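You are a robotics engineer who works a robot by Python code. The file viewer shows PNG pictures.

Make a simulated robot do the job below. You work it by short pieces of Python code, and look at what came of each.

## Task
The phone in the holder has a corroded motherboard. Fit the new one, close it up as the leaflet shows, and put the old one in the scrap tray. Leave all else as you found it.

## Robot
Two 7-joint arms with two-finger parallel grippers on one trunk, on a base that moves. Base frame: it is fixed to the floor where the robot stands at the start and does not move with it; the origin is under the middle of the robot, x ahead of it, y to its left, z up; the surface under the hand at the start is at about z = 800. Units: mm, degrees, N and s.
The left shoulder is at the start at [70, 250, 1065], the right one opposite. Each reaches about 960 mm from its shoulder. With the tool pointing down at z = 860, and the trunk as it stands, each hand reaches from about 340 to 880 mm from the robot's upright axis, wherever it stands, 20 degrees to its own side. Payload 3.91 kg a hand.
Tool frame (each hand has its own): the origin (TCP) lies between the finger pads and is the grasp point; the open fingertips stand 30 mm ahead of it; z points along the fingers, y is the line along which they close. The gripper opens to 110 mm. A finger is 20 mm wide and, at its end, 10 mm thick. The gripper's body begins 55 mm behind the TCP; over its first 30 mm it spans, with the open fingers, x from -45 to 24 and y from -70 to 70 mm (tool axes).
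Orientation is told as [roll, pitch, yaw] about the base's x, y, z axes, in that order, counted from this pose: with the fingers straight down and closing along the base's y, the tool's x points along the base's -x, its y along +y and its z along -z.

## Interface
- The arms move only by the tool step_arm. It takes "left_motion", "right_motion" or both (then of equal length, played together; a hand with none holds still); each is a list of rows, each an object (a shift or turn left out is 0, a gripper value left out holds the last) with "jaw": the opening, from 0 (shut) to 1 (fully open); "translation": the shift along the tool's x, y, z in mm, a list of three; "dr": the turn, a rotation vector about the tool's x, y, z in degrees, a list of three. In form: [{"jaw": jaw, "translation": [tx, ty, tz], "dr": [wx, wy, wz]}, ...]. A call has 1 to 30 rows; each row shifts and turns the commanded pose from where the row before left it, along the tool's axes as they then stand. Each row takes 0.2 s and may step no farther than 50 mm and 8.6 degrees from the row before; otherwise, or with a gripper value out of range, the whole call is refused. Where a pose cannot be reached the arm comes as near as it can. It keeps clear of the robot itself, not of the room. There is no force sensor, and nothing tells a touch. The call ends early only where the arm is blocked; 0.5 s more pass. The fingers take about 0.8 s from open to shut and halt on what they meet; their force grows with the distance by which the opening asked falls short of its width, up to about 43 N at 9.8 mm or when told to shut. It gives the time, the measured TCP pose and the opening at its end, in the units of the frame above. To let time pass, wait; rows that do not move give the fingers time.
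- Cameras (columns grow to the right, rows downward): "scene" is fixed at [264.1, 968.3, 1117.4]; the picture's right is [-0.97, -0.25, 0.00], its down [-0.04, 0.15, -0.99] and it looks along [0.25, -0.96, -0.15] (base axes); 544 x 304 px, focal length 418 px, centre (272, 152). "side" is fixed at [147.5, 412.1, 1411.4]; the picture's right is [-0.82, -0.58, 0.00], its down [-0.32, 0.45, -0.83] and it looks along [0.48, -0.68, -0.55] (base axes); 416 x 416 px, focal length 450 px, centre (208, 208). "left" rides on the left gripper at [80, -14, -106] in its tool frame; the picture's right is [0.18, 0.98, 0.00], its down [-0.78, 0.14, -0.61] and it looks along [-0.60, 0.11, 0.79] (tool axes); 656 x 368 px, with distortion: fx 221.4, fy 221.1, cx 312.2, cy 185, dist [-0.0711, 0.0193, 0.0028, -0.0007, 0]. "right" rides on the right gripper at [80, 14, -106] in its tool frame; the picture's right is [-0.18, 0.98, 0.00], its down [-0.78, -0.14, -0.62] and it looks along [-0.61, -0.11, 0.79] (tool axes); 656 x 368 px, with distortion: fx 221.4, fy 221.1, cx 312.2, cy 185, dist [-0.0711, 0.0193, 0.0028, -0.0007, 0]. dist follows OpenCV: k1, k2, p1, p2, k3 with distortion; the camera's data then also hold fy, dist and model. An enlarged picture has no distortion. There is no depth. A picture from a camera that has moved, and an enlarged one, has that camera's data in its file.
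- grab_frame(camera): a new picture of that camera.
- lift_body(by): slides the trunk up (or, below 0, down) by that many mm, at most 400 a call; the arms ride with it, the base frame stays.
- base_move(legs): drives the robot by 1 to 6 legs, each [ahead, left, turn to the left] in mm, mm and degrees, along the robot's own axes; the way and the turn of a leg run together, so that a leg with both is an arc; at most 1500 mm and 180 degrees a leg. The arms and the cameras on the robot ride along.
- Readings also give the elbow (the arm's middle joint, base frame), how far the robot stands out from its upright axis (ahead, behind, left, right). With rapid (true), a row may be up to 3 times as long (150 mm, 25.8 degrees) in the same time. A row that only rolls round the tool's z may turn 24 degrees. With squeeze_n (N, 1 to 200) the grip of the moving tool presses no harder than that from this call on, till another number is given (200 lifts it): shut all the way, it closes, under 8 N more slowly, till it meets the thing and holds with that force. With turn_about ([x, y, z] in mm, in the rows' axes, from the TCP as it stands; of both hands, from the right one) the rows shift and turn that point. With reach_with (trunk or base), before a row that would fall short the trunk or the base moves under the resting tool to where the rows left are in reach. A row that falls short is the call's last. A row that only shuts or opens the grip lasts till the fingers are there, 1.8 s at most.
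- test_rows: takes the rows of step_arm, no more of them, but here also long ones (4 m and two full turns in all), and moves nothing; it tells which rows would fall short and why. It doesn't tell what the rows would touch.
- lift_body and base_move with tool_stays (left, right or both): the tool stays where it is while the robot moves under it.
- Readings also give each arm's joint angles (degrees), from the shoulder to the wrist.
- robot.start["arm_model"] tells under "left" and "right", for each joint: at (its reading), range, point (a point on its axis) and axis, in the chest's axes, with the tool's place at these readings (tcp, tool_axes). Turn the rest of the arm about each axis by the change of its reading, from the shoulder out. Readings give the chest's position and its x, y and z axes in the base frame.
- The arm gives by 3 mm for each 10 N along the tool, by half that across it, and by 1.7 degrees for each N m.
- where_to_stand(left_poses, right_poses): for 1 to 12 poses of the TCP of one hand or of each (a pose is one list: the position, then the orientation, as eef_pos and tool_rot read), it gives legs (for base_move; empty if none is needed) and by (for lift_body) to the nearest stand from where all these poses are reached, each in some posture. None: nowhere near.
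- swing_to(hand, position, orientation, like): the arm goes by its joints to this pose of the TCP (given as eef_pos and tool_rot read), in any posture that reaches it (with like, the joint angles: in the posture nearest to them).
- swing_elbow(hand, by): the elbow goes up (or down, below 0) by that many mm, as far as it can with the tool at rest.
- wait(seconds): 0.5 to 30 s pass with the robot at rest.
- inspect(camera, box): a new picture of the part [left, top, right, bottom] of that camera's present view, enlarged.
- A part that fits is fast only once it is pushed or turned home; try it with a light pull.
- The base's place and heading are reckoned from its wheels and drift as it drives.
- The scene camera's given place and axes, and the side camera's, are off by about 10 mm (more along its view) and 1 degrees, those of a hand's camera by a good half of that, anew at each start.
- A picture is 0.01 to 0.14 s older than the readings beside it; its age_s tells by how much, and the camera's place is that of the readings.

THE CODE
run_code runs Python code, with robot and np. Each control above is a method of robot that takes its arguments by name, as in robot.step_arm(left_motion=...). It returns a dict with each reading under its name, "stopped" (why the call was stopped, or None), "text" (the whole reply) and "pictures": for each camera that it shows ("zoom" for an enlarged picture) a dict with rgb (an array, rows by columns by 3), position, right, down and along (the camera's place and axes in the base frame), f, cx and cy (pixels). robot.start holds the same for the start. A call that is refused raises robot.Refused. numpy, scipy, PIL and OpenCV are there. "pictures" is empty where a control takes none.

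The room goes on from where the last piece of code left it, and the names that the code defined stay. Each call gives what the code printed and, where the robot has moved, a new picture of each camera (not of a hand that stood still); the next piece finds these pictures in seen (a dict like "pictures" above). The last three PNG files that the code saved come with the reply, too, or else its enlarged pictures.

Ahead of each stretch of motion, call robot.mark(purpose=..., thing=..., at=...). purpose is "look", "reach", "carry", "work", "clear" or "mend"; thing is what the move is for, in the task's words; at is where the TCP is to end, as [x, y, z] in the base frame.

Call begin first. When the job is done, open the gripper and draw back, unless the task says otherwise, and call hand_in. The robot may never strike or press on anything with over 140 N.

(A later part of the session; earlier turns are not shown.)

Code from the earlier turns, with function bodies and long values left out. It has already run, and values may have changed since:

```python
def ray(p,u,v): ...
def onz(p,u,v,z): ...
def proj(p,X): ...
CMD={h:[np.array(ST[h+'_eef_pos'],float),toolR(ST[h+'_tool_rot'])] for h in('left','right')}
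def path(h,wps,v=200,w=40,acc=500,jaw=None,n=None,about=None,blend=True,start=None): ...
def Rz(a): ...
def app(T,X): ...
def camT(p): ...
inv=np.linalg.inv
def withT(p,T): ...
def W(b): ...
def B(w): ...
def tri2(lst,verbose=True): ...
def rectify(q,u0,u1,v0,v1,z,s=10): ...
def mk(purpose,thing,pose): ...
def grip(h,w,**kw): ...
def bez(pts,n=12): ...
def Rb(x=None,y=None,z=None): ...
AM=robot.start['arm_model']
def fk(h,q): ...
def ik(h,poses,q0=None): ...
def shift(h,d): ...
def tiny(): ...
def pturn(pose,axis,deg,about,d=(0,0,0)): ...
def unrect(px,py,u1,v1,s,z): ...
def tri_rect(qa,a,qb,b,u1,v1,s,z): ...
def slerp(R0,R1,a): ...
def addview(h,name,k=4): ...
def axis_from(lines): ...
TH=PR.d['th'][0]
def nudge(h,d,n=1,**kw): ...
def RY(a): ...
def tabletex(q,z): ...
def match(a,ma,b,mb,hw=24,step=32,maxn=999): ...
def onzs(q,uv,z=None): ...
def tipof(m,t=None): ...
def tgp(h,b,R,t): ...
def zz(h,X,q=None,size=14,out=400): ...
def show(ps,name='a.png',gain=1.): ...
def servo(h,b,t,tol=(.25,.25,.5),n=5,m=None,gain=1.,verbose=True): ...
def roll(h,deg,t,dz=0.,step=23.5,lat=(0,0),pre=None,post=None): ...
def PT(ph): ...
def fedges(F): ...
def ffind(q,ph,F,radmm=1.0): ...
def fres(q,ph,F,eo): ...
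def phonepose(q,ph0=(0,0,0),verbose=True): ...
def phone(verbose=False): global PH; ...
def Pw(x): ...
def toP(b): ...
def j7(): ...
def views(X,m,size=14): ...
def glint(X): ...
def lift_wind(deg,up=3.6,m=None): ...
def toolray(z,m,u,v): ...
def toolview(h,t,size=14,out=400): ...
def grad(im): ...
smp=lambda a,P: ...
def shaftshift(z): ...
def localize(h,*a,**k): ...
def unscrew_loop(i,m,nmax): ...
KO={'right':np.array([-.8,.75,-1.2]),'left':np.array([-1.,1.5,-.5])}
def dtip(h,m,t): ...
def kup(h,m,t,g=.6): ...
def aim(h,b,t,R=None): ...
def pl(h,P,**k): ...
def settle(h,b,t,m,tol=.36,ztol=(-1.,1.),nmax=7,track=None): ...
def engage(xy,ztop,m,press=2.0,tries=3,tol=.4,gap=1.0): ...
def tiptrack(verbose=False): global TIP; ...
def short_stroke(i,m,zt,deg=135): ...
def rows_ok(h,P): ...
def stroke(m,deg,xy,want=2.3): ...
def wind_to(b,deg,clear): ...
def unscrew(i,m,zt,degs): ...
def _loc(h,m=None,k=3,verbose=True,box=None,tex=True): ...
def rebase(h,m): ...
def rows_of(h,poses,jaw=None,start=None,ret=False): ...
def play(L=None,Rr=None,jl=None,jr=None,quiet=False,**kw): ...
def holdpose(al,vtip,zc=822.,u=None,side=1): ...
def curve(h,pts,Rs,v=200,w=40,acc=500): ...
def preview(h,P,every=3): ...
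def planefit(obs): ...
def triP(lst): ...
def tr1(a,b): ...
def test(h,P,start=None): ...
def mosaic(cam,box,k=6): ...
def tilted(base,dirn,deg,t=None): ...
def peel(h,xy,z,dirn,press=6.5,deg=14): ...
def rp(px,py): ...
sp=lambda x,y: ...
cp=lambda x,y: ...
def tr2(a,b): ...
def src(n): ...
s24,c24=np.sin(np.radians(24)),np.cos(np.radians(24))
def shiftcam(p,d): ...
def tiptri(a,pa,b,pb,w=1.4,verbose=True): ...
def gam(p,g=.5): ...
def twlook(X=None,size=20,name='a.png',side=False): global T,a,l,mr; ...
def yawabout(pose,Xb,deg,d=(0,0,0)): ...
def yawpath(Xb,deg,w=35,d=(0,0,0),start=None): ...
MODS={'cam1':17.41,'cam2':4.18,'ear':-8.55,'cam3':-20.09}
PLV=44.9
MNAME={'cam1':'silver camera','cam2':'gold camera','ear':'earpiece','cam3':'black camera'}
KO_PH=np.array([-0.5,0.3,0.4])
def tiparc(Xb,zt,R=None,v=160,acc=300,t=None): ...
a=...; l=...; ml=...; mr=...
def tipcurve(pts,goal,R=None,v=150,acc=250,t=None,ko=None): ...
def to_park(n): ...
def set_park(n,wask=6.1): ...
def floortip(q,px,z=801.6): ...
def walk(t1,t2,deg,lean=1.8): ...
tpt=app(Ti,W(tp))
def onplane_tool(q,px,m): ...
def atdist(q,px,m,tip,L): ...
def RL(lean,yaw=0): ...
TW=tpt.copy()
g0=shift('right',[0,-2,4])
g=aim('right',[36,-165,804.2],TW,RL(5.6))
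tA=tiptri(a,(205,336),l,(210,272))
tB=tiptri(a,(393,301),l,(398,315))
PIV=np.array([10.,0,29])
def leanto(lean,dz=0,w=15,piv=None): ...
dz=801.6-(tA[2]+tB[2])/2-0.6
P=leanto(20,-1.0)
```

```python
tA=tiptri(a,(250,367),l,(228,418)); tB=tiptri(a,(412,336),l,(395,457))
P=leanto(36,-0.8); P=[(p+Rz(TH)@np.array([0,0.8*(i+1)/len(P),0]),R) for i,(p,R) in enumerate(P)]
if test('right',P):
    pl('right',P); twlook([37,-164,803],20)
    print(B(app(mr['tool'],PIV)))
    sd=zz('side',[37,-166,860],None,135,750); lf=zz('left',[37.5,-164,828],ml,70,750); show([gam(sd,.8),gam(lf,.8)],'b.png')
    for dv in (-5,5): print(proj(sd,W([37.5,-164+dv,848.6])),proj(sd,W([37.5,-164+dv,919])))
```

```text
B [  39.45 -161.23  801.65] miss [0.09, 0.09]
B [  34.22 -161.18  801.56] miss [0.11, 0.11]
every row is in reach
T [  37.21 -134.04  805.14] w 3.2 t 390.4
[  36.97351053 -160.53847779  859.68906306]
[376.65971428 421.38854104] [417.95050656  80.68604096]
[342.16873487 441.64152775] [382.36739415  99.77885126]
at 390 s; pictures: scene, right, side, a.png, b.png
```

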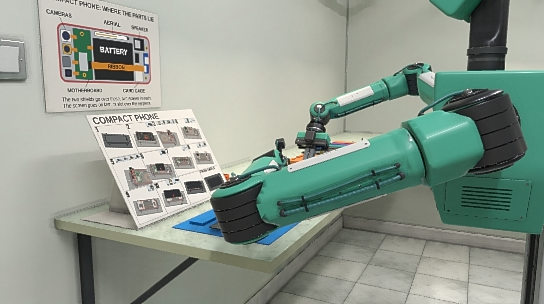

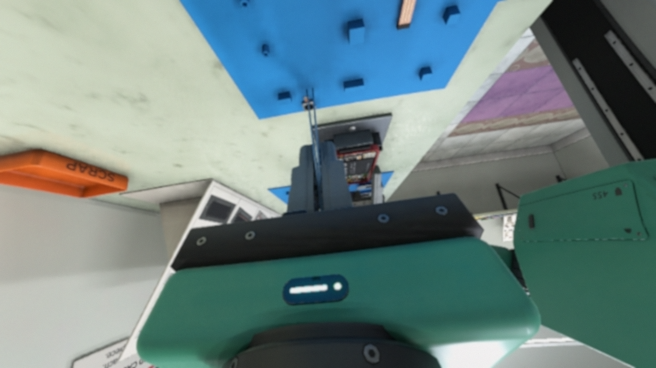

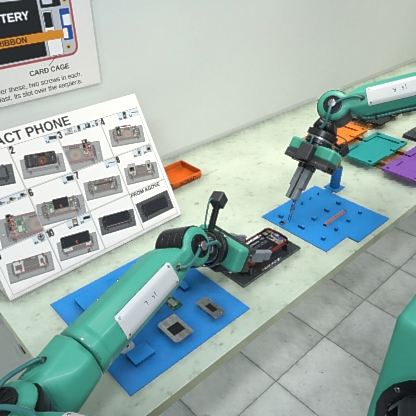

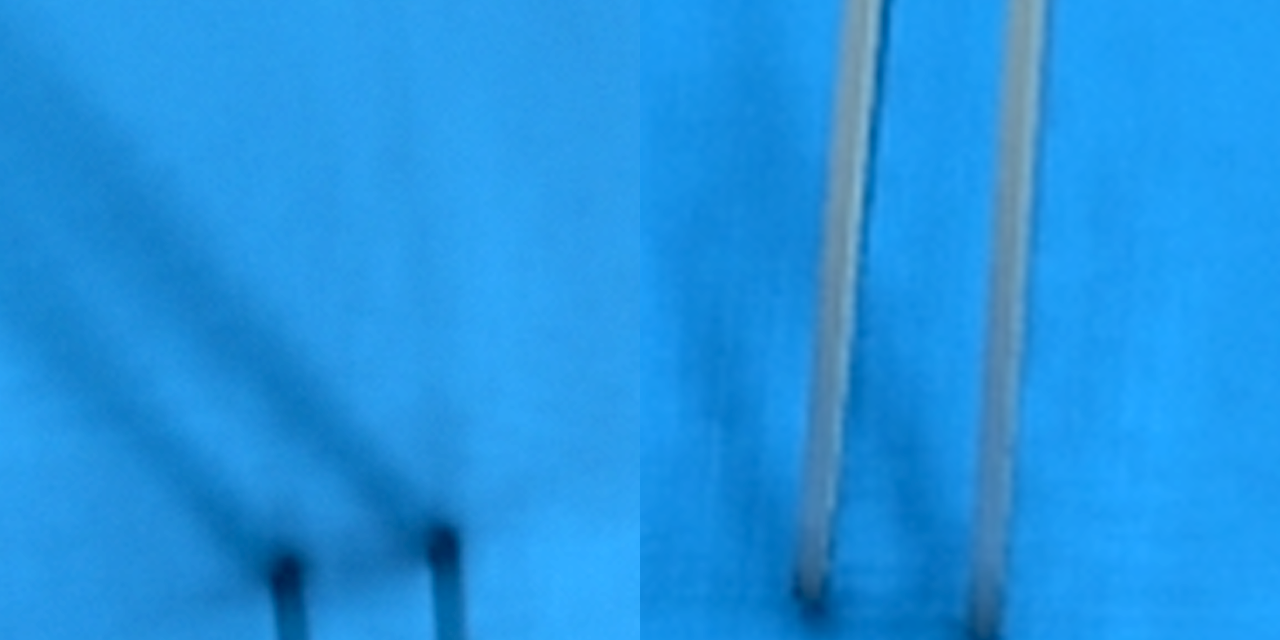

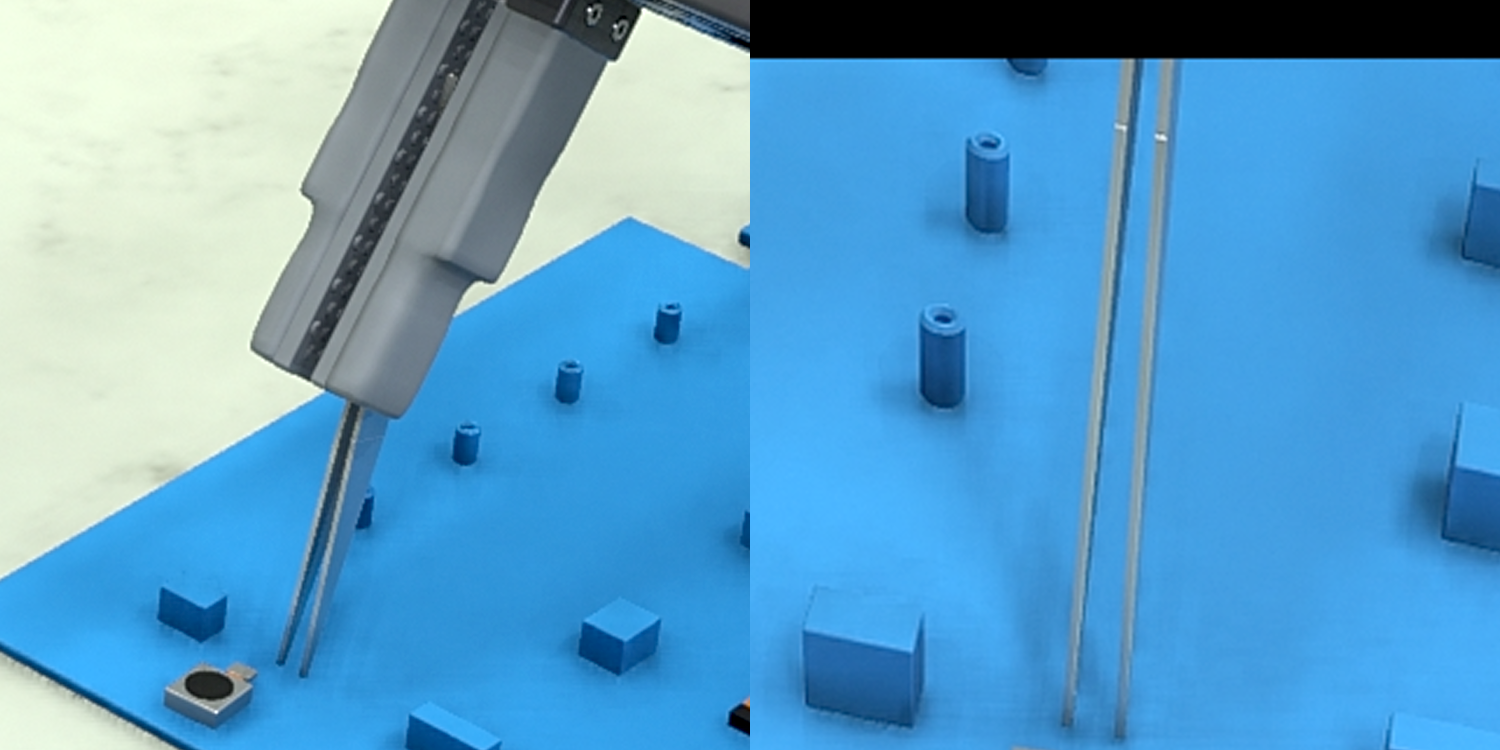

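```python
tA=B(tri2([(sd,281,664),(shiftcam(lf,[0,-.7,0]),318,725)])); tB=B(tri2([(sd,303,677),(shiftcam(lf,[0,-.7,0]),370,738)]))
Ti=inv(mr['tool']); tpt=app(Ti,W((tA+tB)/2)); print(tpt)
def atdist(q,px,m,tip,L,rng=(30,1500)):
    o,d=ray(q,*px); Ti=inv(m['tool']); o=app(Ti,o); d=Ti[:3,:3]@d; ts=np.arange(*rng,.05); X=o+ts[:,None]*d
    e=np.linalg.norm(X-tip,axis=1)-L; i=np.where(e[1:]*e[:-1]<0)[0]; return X[i]
bA=atdist(lf,(371,127),mr,app(Ti,W(tA)),48.3); bB=atdist(lf,(411,137),mr,app(Ti,W(tB)),48.3); print(bA,bB)
print(onplane_tool(sd,(452,78),mr), atdist(sd,(452,78),mr,tpt,117.9))
for b_ in (bA[0],bB[0]):
    d=tpt-b_; print(np.degrees(np.arctan2(d[0],d[2]))-np.degrees(np.arcsin(5/48.3)))
```

```text
B [  39.81 -151.29  802.41] miss [0.09, 0.09]
B [  34.54 -151.13  802.27] miss [0.11, 0.11]
[35.75682604 -0.02084288 81.07771997]
[[13.57401092 -1.64510106 38.09539825]
 [42.82714614 -4.00677936 33.22312412]] [[13.97177619  1.7247925  38.06097778]
 [42.07074804 -0.19306734 33.38421667]]
[ -8.53062407  -0.         -27.37114699] [[-10.72132794   1.23045356 -27.27317456]
 [ 53.4877613  -34.83389237 -30.14472676]]
21.355993514619552
20.917222920190696
at 390 s; pictures: none, as the robot has not moved
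```

```python
TW=tpt.copy(); TWANG=20.8
RT=RL(31)
grip('right',0,squeeze_n=30)
def to_plug(n,z=830.5):
    c=B(app(mr['tool'],TW)); u=MODS[n]-.2
    P,g=tipcurve([[c[0],c[1],846],[u*.7,-30,846],[u,PLV,846]],[u,PLV,z],ko=KO_PH)
    print([B(p+R@TW).round(0).tolist() for p,R in P])
    if test('right',P):
        mk('reach',MNAME[n],g); pl('right',P); twlook([u,PLV,828.5],18)
KO_PH=np.array([-0.5,0.1,0.7])
to_plug('cam2',831.5)
```

```text
right t 391.0 pos [ 491.3 -428.3  889.4] rot [-0.4, -35.7, 78.5] w 1.3 err [-3.  -2.3  1.5] [-0.32 -0.31 -0.32] q [-48.3, 115.3, 33.7, 102.7, -39.8, 55.6, 103.2]
[[36.0, -149.0, 806.0], [37.0, -147.0, 819.0], [36.0, -140.0, 839.0], [29.0, -115.0, 847.0], [22.0, -89.0, 846.0], [14.0, -63.0, 846.0], [8.0, -37.0, 846.0], [4.0, -11.0, 845.0], [4.0, 16.0, 845.0], [4.0, 38.0, 845.0], [4.0, 45.0, 835.0], [4.0, 45.0, 831.0]]
every row is in reach
right loc n 10 3 21 med 0.05 0.1 0.2 sd 0.1 B [  4.52  33.34 918.89] -cmd [ 0.05 -0.34  0.2 ] [-0.28 -0.03  0.03]
T [  4.52  43.99 830.92] w 1.5 t 393.7
at 394 s; pictures: scene, right, side, a.png
```

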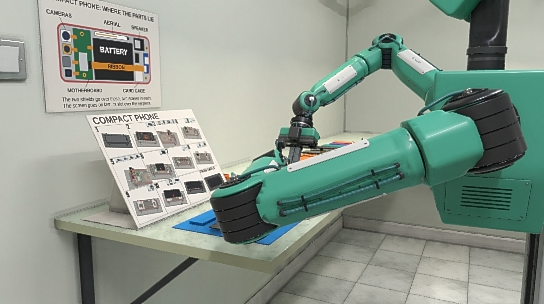

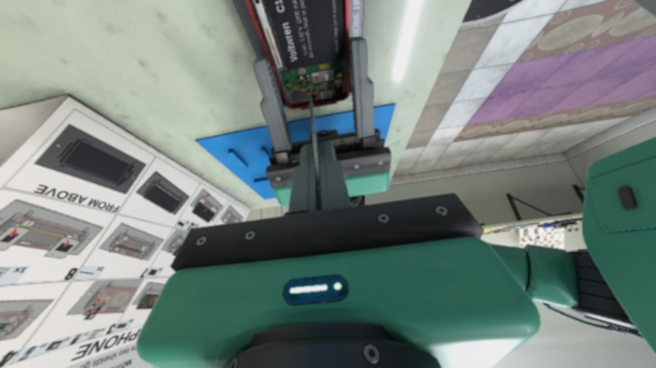

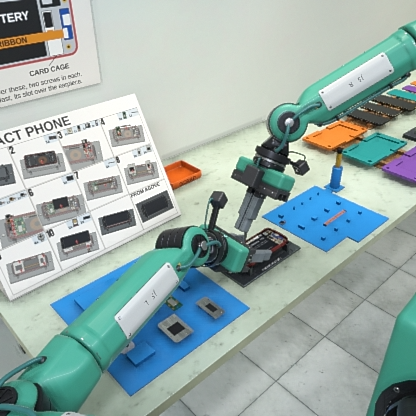

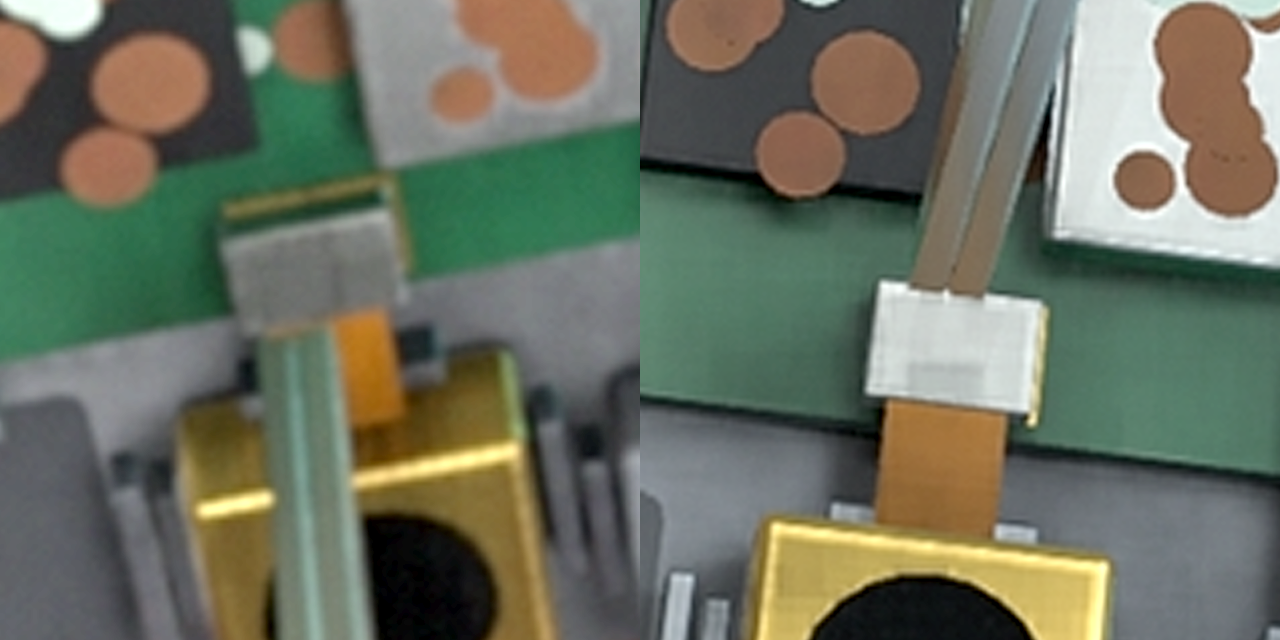

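```python
t1=tiptri(a,(295,333),l,(306,291)); c1=B(tri2([(a,224,243),(l,238,281)])); c2=B(tri2([(a,388,212),(l,404,299)]))
TW=app(inv(mr['tool']),W(t1)); print(TW); kup('right',mr,TW,1.); print(KO)
uc=(c1[0]+c2[0])/2
nudge('right',[uc-t1[0],45.0-t1[1],829.0-t1[2]])
grip('right',5.0)
Xp=np.array([uc,45.05,827.]); twlook(Xp,18)
```

```text
B [  4.61  44.02 830.42] miss [0.0, 0.0]
B [  6.28  43.45 826.53] miss [0.02, 0.02]
B [  1.56  43.38 826.66] miss [0.06, 0.06]
[35.98953446 -0.11223558 81.53064972]
{'right': array([ 0.09092019, -0.78141462,  0.14804688]), 'left': array([ 0.45751899,  0.26045131, -0.06158882])}
right t 394.9 pos [ 502.4 -222.5  917.5] rot [0.0, -30.8, 78.2] w 5.1 err [-0.4 -2.1  0.2] [-0.16 -0.01 -0.38] q [-47.8, 139.9, 38.4, 114.9, -40.1, 36.4, 129.0]
right loc n 10 3 20 med 0.05 0.11 0.25 sd 0.1 B [  4.26  34.14 917.83] -cmd [ 0.48 -0.5   0.54] [-0.25 -0.03  0.05]
T [  4.34  44.87 829.36] w 5.1 t 394.9
at 395 s; pictures: scene, right, side, a.png
```

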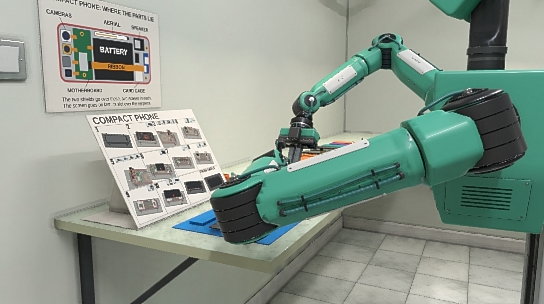

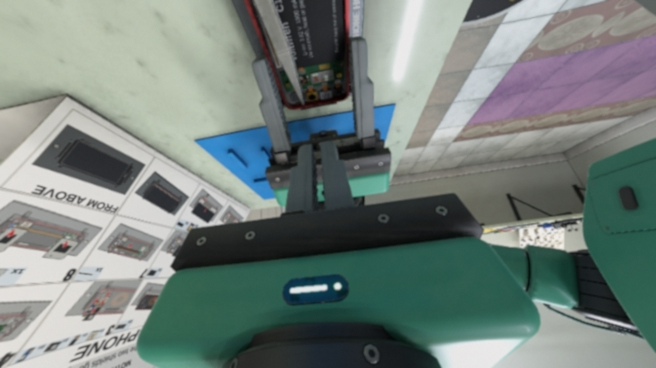

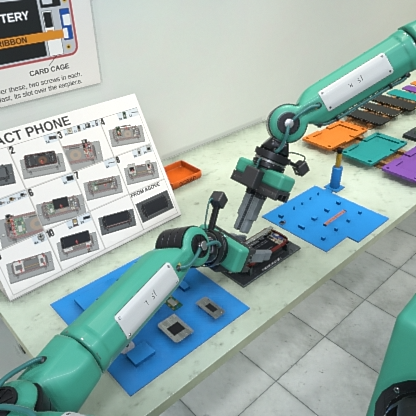

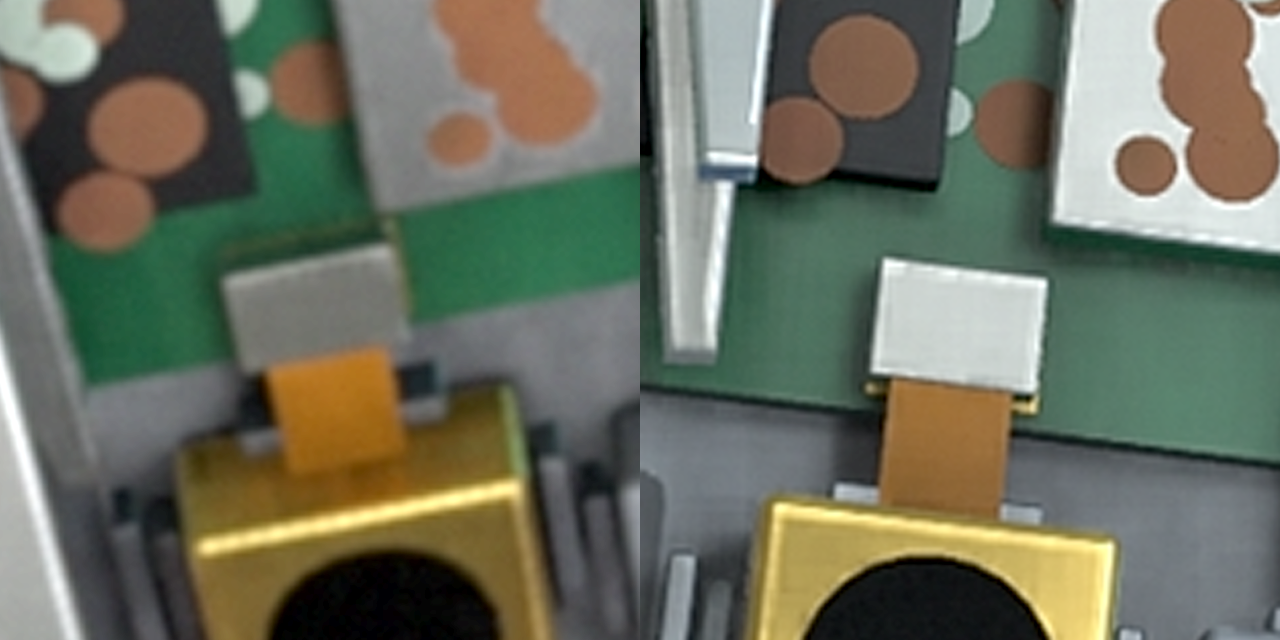

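```python
mlp=withT(mosaic('left',[230,60,400,240],5),camT(ml))
r1=rectify(mlp,-45,45,-95,65,830,9)
sd=zz('side',[5,-15,835],None,170,900)
show([gam(r1,.8)],'a.png'); show([gam(sd,.8)],'b.png')
show([gam(rectify(mr,-45,45,-45,75,830,9),.7)],'c.png')
```

```text
at 395 s; pictures: a.png, b.png, c.png
```

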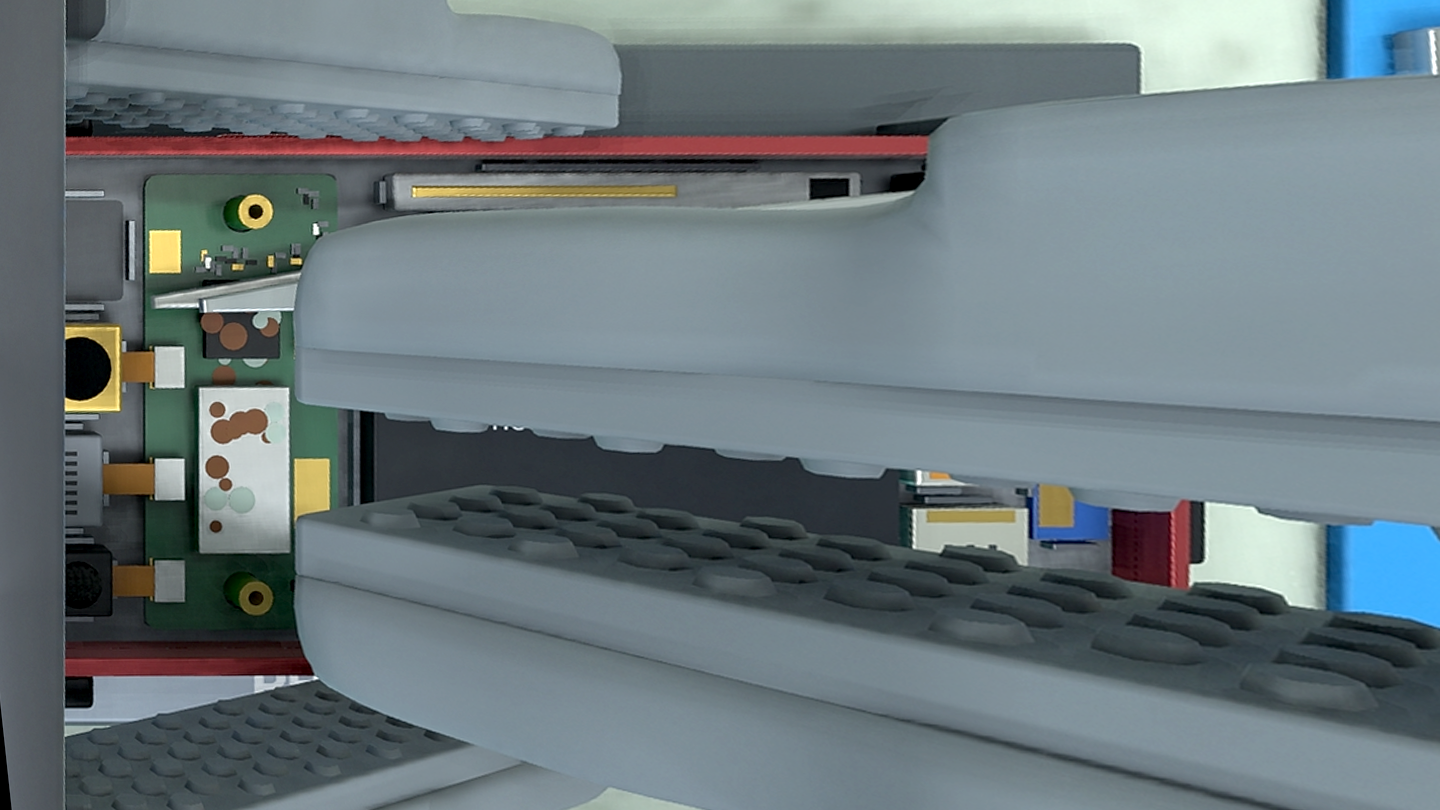

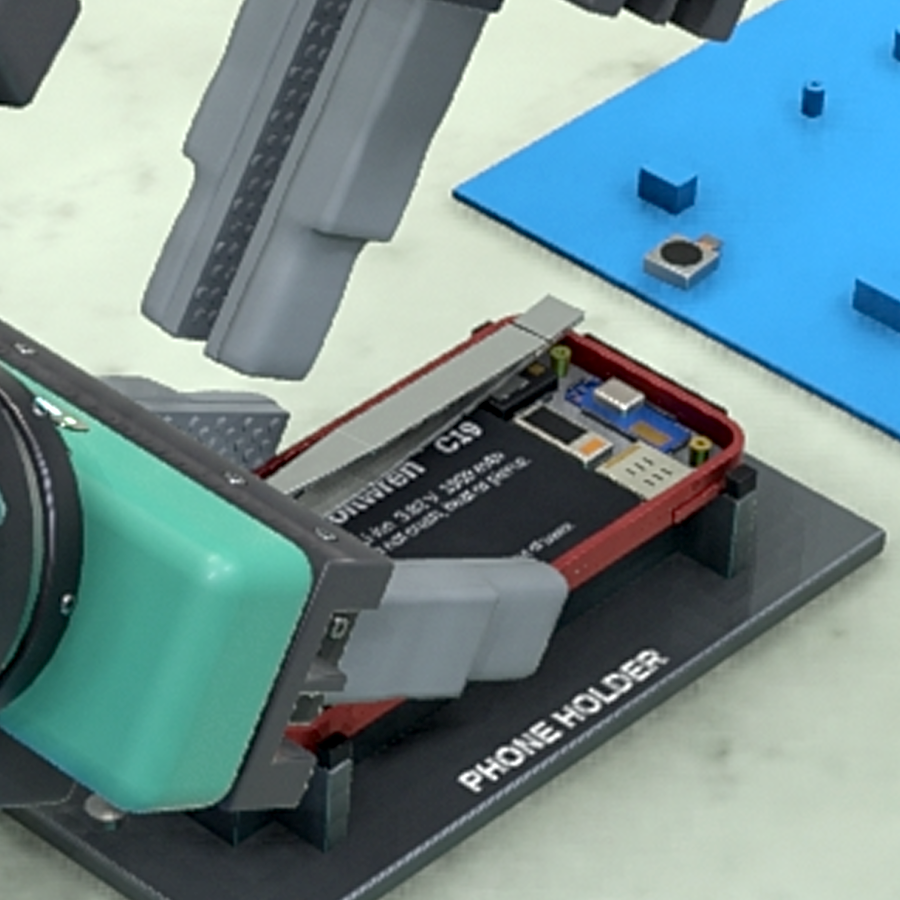

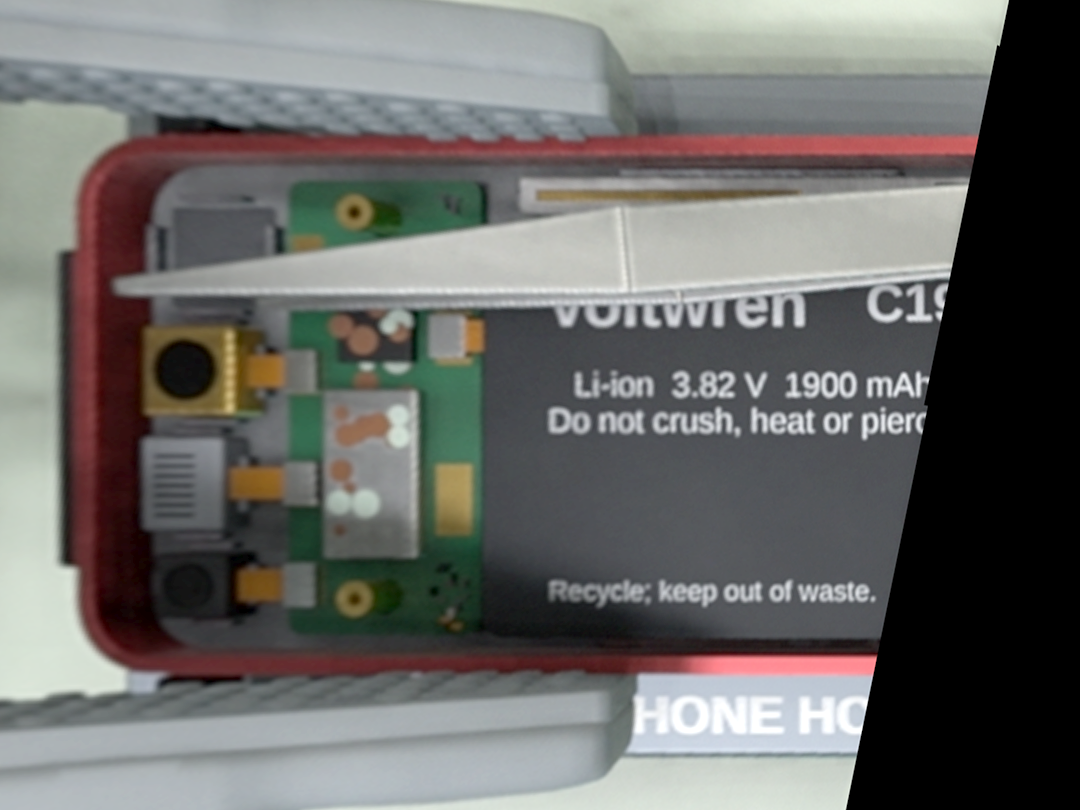

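```python
def rpx(q,px,py,u1,v1,s,z): return proj(q,unrect(px,py,u1,v1,s,z))
sd2=zz('side',[16,-30,834],None,100,1000); show([gam(sd2,1.2)],'a.png')
tipU=B(tri2([(mr,*rpx(mr,115,286,45,75,9,830)),(mlp,*rpx(mlp,201,305,45,65,9,830))]))
for px in ((620,208),(630,290)):
    uv=rpx(mr,*px,45,75,9,830)
    for z in (836,838): X=onz(mr,*uv,z); print(B(X).round(1),proj(sd2,X).round(0))
```

```text
B [ 11.51  47.2  843.62] miss [0.06, 0.06]
[ 20.8   1.8 836. ] [250. 594.]
[ 20.4   0.4 838. ] [264. 574.]
[ 12.    0.7 836. ] [323. 629.]
[ 11.8  -0.7 838. ] [336. 608.]
at 395 s; pictures: a.png
```

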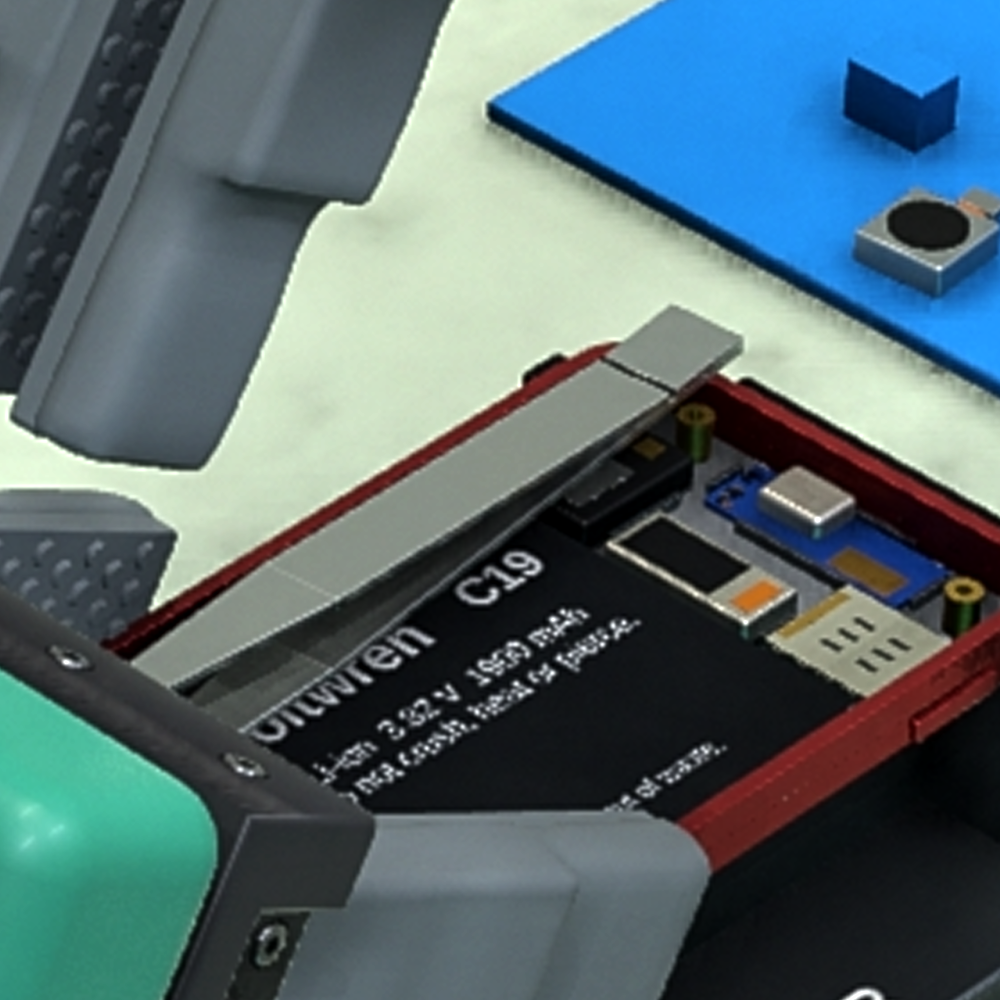

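```python
bendc=[B(tri2([(mr,*rpx(mr,*pr_,45,75,9,830)),(sd2,*ps_)])) for pr_,ps_ in (((620,208),(272,565)),((630,290),(338,598)))]
bend=np.mean(bendc,0); tdir=tipU-bend; tdir/=np.linalg.norm(tdir); print(bend,tdir,np.linalg.norm(bendc[0]-bendc[1]))
for px in ((603,360),(672,392),(674,305),(742,336)): print(B(onz(sd2,*px,832.8)).round(1))
print(bend-58*tdir)
xL=-tdir; yL=np.cross([0,0,-1.],xL); yL/=np.linalg.norm(yL); zL=np.cross(xL,yL)
RPICK=Rb(x=xL,z=zL); GL=np.array([0,0,24.3]); Gb=bend-10.5*tdir-0.5*np.array([0,0,1]); print(Gb,xL,yL,zL)
gp=aim('left',Gb,GL,RPICK); print(B(gp[0]),[B(gp[0]+gp[1]@np.array([x,0,30])).round(1) for x in(-10,10)])
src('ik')
for G,psi in (([60,-90,905],0),([60,-90,905],-20),([80,-60,900],-20),([100,-100,900],-15),([40,-110,900],-25)):
    G=np.array(G,float); RH=Rz(psi)@Rb(x=[0,0,1],z=[1,0,0]); gh=aim('left',G,GL,RH)
    Pl=path('left',[(gp[0]+[0,0,60],RPICK),gh],v=300,w=40)
    RR=RL(24,psi); gr=aim('right',G+[0,0,25],[2,0,30],RR); Pr=path('right',[gr],v=100)
    ql,el=ik('left',Pl)[-1]; qr,er=ik('right',Pr)[-1]
    print(G,psi,'L',ql.round(0),round(el,1),B(fk('left',ql)[1][[3,5]]).round(0).tolist(),'\n      R',qr.round(0),round(er,1),B(fk('right',qr)[1][[3,5]]).round(0).tolist())
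```

```text
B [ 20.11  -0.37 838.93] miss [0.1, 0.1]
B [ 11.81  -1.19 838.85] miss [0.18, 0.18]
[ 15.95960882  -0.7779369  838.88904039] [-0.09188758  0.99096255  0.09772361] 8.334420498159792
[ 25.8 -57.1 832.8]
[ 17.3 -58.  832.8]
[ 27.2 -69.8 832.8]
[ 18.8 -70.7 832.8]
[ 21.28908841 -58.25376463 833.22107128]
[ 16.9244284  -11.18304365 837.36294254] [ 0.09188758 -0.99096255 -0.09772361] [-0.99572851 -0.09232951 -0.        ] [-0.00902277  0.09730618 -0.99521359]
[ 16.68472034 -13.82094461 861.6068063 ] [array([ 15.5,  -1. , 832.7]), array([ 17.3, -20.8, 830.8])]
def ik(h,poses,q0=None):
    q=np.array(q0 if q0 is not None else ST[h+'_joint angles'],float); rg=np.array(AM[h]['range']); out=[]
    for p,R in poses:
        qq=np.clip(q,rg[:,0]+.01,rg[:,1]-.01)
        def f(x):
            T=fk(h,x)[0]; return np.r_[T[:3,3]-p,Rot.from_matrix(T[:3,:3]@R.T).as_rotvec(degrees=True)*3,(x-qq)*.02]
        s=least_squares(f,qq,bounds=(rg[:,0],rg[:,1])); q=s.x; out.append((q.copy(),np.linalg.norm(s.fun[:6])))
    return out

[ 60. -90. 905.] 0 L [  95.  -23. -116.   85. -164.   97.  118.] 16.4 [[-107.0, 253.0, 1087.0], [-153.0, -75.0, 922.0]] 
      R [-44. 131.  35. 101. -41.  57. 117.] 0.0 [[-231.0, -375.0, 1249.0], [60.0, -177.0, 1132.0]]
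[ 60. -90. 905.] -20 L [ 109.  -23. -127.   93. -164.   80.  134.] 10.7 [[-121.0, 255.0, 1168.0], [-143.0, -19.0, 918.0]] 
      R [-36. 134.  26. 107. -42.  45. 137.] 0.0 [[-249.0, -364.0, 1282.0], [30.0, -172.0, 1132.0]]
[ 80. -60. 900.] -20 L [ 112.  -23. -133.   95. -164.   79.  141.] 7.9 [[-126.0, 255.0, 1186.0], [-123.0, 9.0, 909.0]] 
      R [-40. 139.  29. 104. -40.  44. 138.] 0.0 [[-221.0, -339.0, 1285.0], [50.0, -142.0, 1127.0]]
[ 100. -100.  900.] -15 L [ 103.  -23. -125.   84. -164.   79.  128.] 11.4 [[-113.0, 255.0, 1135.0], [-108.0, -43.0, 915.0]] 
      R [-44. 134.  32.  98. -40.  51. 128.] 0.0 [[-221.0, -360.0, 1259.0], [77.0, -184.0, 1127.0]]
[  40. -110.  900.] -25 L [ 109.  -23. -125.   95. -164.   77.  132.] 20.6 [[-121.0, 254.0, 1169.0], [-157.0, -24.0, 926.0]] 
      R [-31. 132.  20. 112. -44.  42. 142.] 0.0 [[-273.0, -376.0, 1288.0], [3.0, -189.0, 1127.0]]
at 395 s; pictures: none, as the robot has not moved
```

```python
def hoposes(G,gam_,s_right=23.):
    c,s_=np.cos(np.radians(gam_)),np.sin(np.radians(gam_)); zR=np.array([0,s_,-c]); xR=np.array([1.,0,0]); yR=np.cross(zR,xR)
    t=c24*zR+s24*xR; RH=Rb(x=-t,z=yR); RR=Rb(x=xR,z=zR); return RH,RR,t,yR
for G,gm in (([70,-20,900],25),([70,-50,895],25),([60,-60,890],30),([80,-70,890],30)):
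    G=np.array(G,float); RH,RR,t,yR=hoposes(G,gm); gh=aim('left',G,GL,RH)
    Pl=path('left',[(gp[0]+[0,0,60],RPICK),gh],v=300,w=40)
    gr=aim('right',G-25*t,[0,0,30],RR); Pr=path('right',[gr],v=100)
    ql,el=ik('left',Pl)[-1]; qr,er=ik('right',Pr)[-1]
    print(G,gm,'L',ql.round(0),round(el,1),B(fk('left',ql)[1][[3,5]]).round(0).tolist(),'\n      R',qr.round(0),round(er,1),B(fk('right',qr)[1][[3,5]]).round(0).tolist())
print(AM['left']['range'],AM['right']['range'])
print(ik('left',path('left',[gp]))[-1])
```

```text
[ 70. -20. 900.] 25 L [ 70.  13. -73.  84. -75.  43. -63.] 0.0 [[-108.0, 495.0, 935.0], [69.0, 174.0, 991.0]] 
      R [-59. 129.  56. 103. -54.  60.  41.] 0.0 [[-197.0, -379.0, 1192.0], [60.0, -122.0, 1120.0]]
[ 70. -50. 895.] 25 L [ 71.   9. -74.  81. -76.  42. -63.] 0.0 [[-103.0, 468.0, 935.0], [69.0, 144.0, 986.0]] 
      R [-58. 126.  55. 103. -54.  62.  38.] 0.0 [[-212.0, -394.0, 1185.0], [60.0, -152.0, 1115.0]]
[ 60. -60. 890.] 30 L [ 74.   7. -78.  82. -79.  43. -57.] 0.0 [[-95.0, 460.0, 956.0], [59.0, 125.0, 997.0]] 
      R [-60. 122.  56. 104. -52.  60.  34.] 0.0 [[-230.0, -415.0, 1166.0], [50.0, -181.0, 1100.0]]
[ 80. -70. 890.] 30 L [ 74.   5. -76.  76. -77.  45. -61.] 0.0 [[-93.0, 441.0, 955.0], [79.0, 115.0, 997.0]] 
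      R [-61. 123.  57. 100. -51.  62.  31.] 0.0 [[-222.0, -410.0, 1164.0], [70.0, -191.0, 1100.0]]
[[-66.0, 170.0], [-23.0, 147.0], [-147.0, 147.0], [2.0, 144.0], [-164.0, 164.0], [-115.0, 115.0], [-172.0, 172.0]] [[-66.0, 170.0], [-23.0, 147.0], [-147.0, 147.0], [2.0, 144.0], [-164.0, 164.0], [-115.0, 115.0], [-172.0, 172.0]]
(array([  96.91120677,  -13.01350126, -101.01396447,   68.0684055 ,  -79.79626106,   86.56348846,   -8.43746211]), np.float64(0.0005788700835005117))
at 395 s; pictures: none, as the robot has not moved
```

```python
G_H=np.array([70,-50,895.]); RH,RR,t_h,n_h=hoposes(G_H,25)
c0=B(CMD['right'][0]); gw=aim('right',[55,-215,950],[0,0,30],RR)
Pr=curve('right',[W(c0+[0,-35,35]),gw[0]],[(.1,CMD['right'][1]),(1,RR)],v=160,w=40)
KO['left']=np.array([0.3,0.3,0.0])
l0=CMD['left']; up=(l0[0]+[0,0,3],l0[1])
gh=aim('left',Gb+[0,0,19],GL,RPICK)
ft=np.array([0,0,30.]); ftip0=up[0]+up[1]@ft
mids=[]
for f,pt in ((.08,[0,7,852]),(.55,[6,0,868]),(.92,[15,-10,864])):
    R=slerp(l0[1],RPICK,f); mids.append((W(pt)-R@ft,R))
Pl=path('left',mids+[gh],v=90,w=35,about=ft,start=up)
print(len(Pr),len(Pl)); ok=test('right',Pr) and test('left',Pl)
print([B(p+R@ft).round(0).tolist() for p,R in Pl])
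if ok:
    mk('mend','tweezers',gh)
    pre=[l0]*2+[up]*5; jl=[0,0,0,72,72,72,72]+[72 if i<len(Pl)*.6 else 26 for i in range(len(Pl))]
    play(pre+Pl,Pr,jl=jl,jr=[5.0,5.0]+[22]*len(Pr),squeeze_n=35)
    ml=localize('left'); print(B(app(ml['tool'],GL))-Gb)
    show([gam(rectify(ml,-45,45,-80,65,838,9),.9)])
```

```text
14 11
every row is in reach
left hand would fall short: row 6, 7, 8, 9, 10, 11 (row 6: the arm would meet the other arm; short by 7.0 mm and 7.0 degrees; the last pose is in reach with the trunk moved by -250.0 mm; with reach_with the robot looks for a place from which the rows are in reach)
[[-0.0, 7.0, 841.0], [0.0, 6.0, 853.0], [2.0, 5.0, 857.0], [3.0, 3.0, 860.0], [4.0, 2.0, 864.0], [6.0, 0.0, 867.0], [8.0, -2.0, 867.0], [11.0, -5.0, 866.0], [13.0, -8.0, 865.0], [15.0, -10.0, 860.0], [17.0, -11.0, 851.0]]
at 395 s; pictures: scene, side
```

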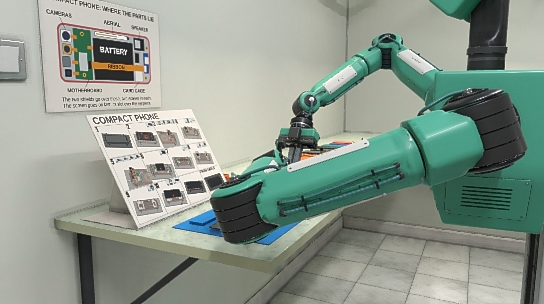

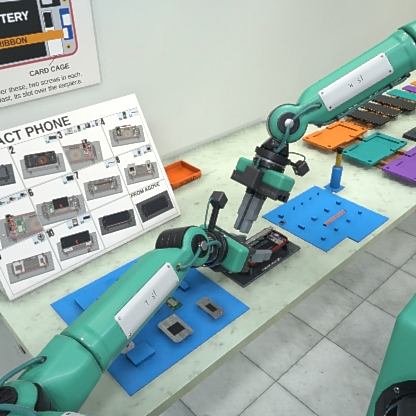

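```python
mk('mend','tweezers',gw)
play(Rr=Pr,jr=[5.0,5.0]+[22]*len(Pr))
if test('left',Pl):
    mk('mend','tweezers',gh)
    play([up],jl=0,quiet=True); grip('left',72)
    jl=[72 if i<len(Pl)*.6 else 26 for i in range(len(Pl))]
    play(Pl,jl=jl)
    ml=localize('left'); print(B(app(ml['tool'],GL))-Gb)
    show([gam(rectify(ml,-45,45,-80,65,838,9),.9)])
```

```text
right t 398.4 pos [ 499.2 -488.8  980.2] rot [-24.8, 0.0, 168.3] w 22.1 err [-1.9 -1.9  3.1] [-0.22  0.04 -0.25] q [-48.6, 112.4, 50.5, 95.3, -53.0, 77.7, 23.1]
every row is in reach
left t 399.4 pos [ 497.6 -225.2  844.6] rot [-0.2, 62.2, 78.1] w 72.3 err [-1.  -4.2 -0.3] [-0.23 -0.06 -0.33] q [69.4, 20.6, -83.2, 98.9, -82.0, 34.2, -31.2]
left t 402.1 pos [ 504.2 -274.4  880. ] rot [0.2, -5.8, 83.6] w 26.5 err [-1.8 -3.8 -0.5] [ 0.25  0.13 -0.24] q [99.7, -13.1, -100.7, 68.6, -77.2, 87.1, -8.5]
left loc n 3 4 54 med 0.04 0.08 0.1 sd 0.11 B [ 17.35 -15.25 879.74] -cmd [ 0.52 -1.36 -0.77] [0.01 0.06 0.03]
[ 0.16301916 -1.70400243 18.19066944]
at 402 s; pictures: scene, right, left, side, a.png
```

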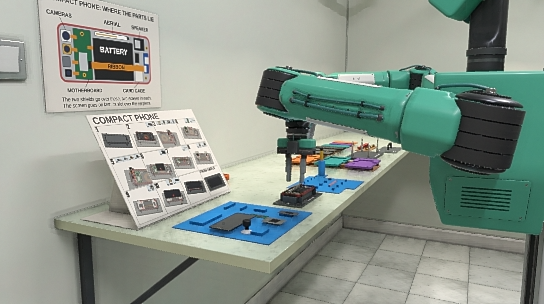

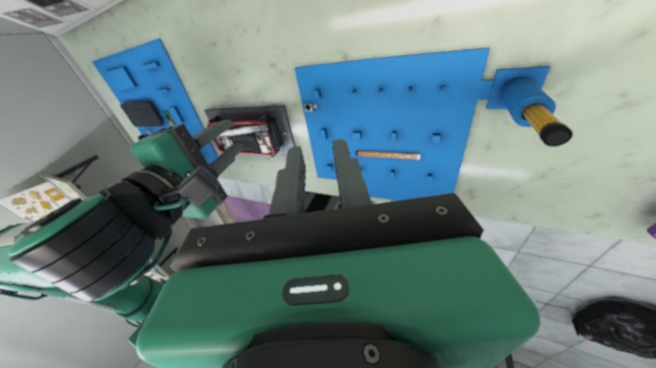

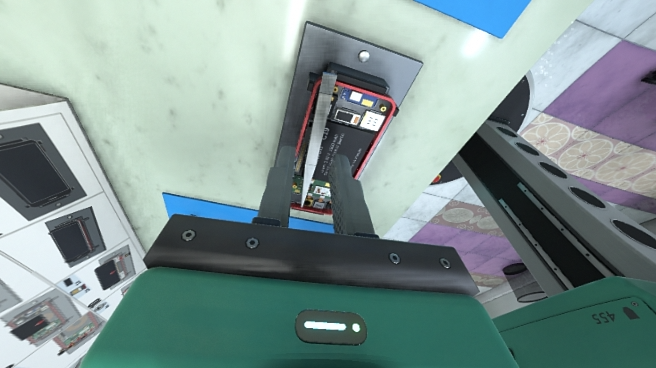

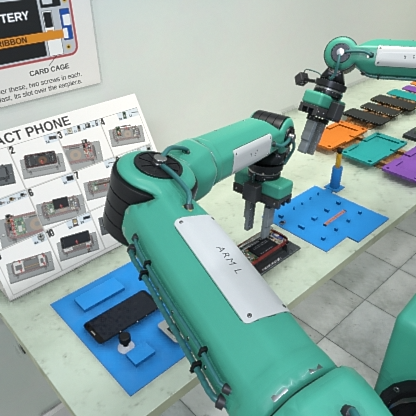

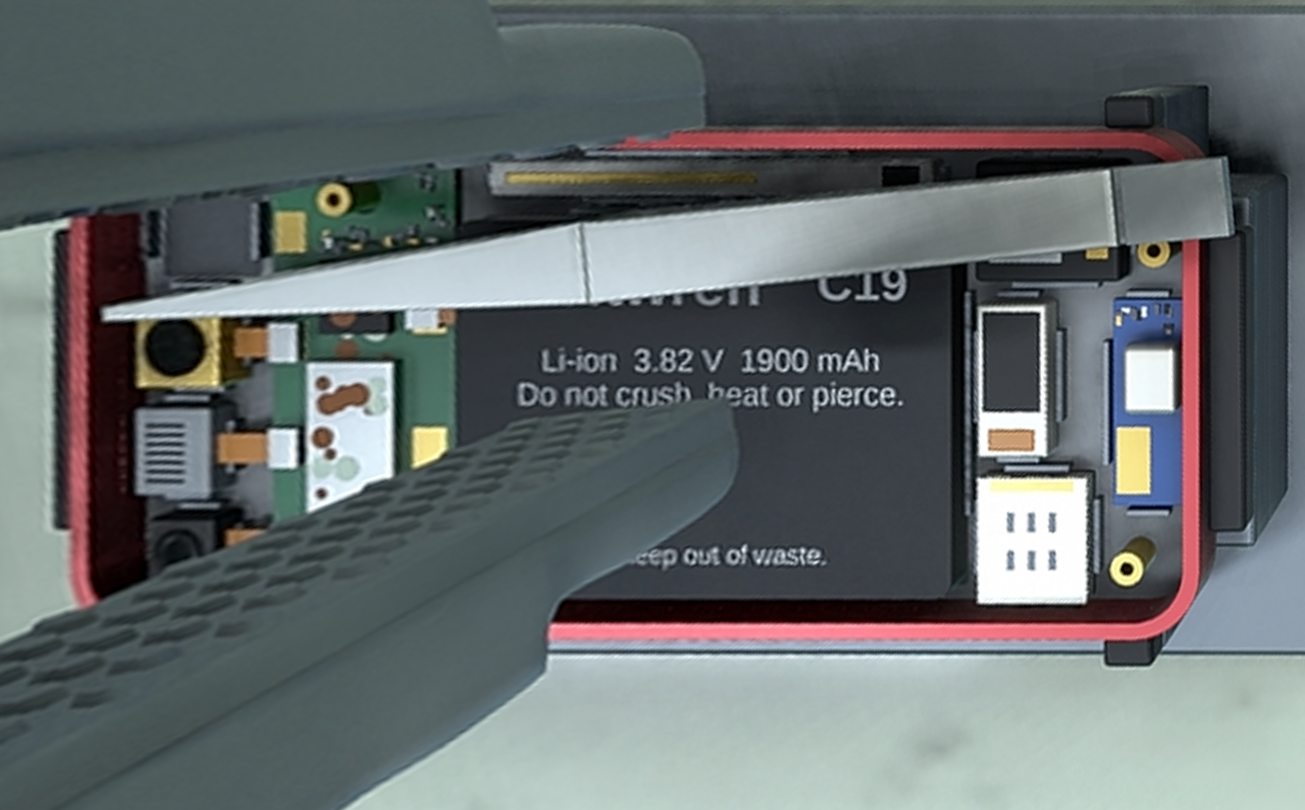

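```python
GL=np.array([0,0,25.6]); kup('left',ml,GL,1.); Gb=Gb+[-0.15,0,0]
g=aim('left',Gb,GL,RPICK); P=path('left',[g],v=35)
pl('left',P,jl=17)
ml=localize('left'); print(B(app(ml['tool'],GL))-Gb,B(app(ml['tool'],[10,0,30])))
show([zz('side',Gb,None,50,600),gam(zz('left',Gb,ml,40,600),.8)])
```

```text
left loc n 3 4 47 med 0.07 0.09 0.07 sd 0.09 B [ 16.73 -14.38 863.29] -cmd [ 0.26 -2.02 -0.3 ] [ 0.06  0.06 -0.01]
[-0.3126756  -0.68362564  0.44814039] [ 17.32990784 -21.34429039 832.44628982]
at 403 s; pictures: scene, left, side, a.png
```

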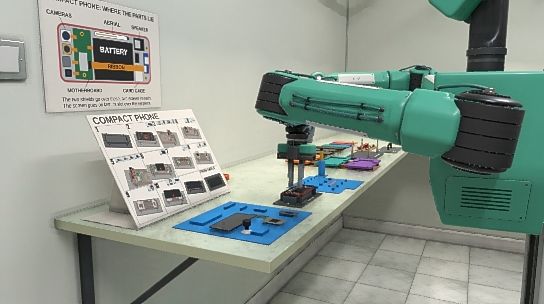

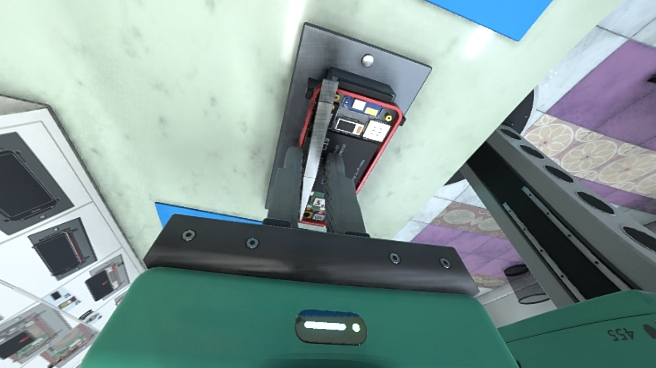

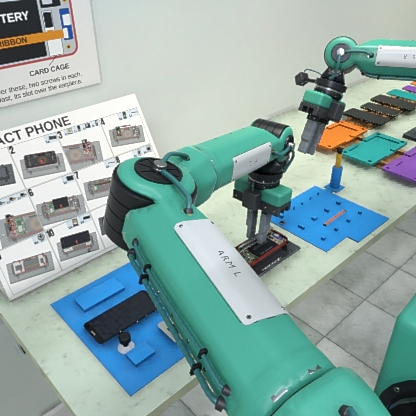

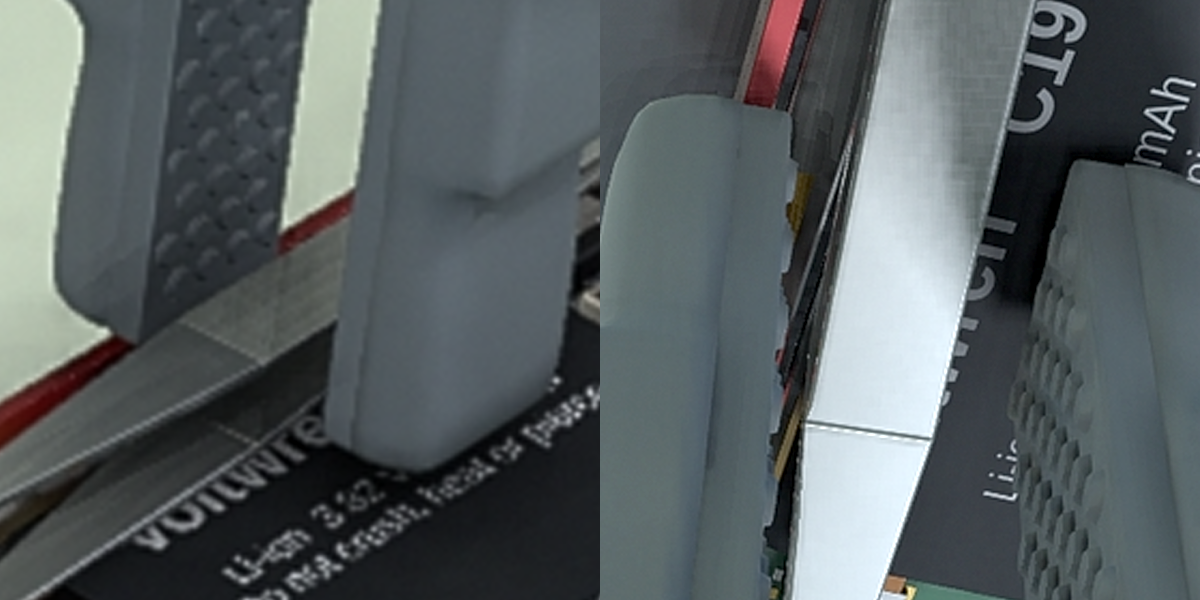

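```python
grip('left',0,squeeze_n=12)
TL0=ml['tool'].copy()
pl('left',path('left',[shift('left',[0,0,10])],v=20))
ml=localize('left')
show([zz('side',Gb+[0,-15,8],None,130,700),gam(zz('left',Gb+[0,-10,10],ml,130,700),.8)])
```

```text
left t 404.2 pos [ 503.7 -273.6  864.3] rot [0.3, -5.9, 83.4] w 8.4 err [-2.2 -4.6  0.7] [ 0.36  0.21 -0.43] q [98.4, -13.2, -101.7, 68.7, -78.0, 86.1, -8.3]
left loc n 4 4 53 med 0.07 0.21 0.07 sd 0.11 B [ 17.23 -13.54 873.63] -cmd [ 0.76 -1.21 -0.01] [0.2  0.18 0.01]
at 405 s; pictures: scene, left, side, a.png
```

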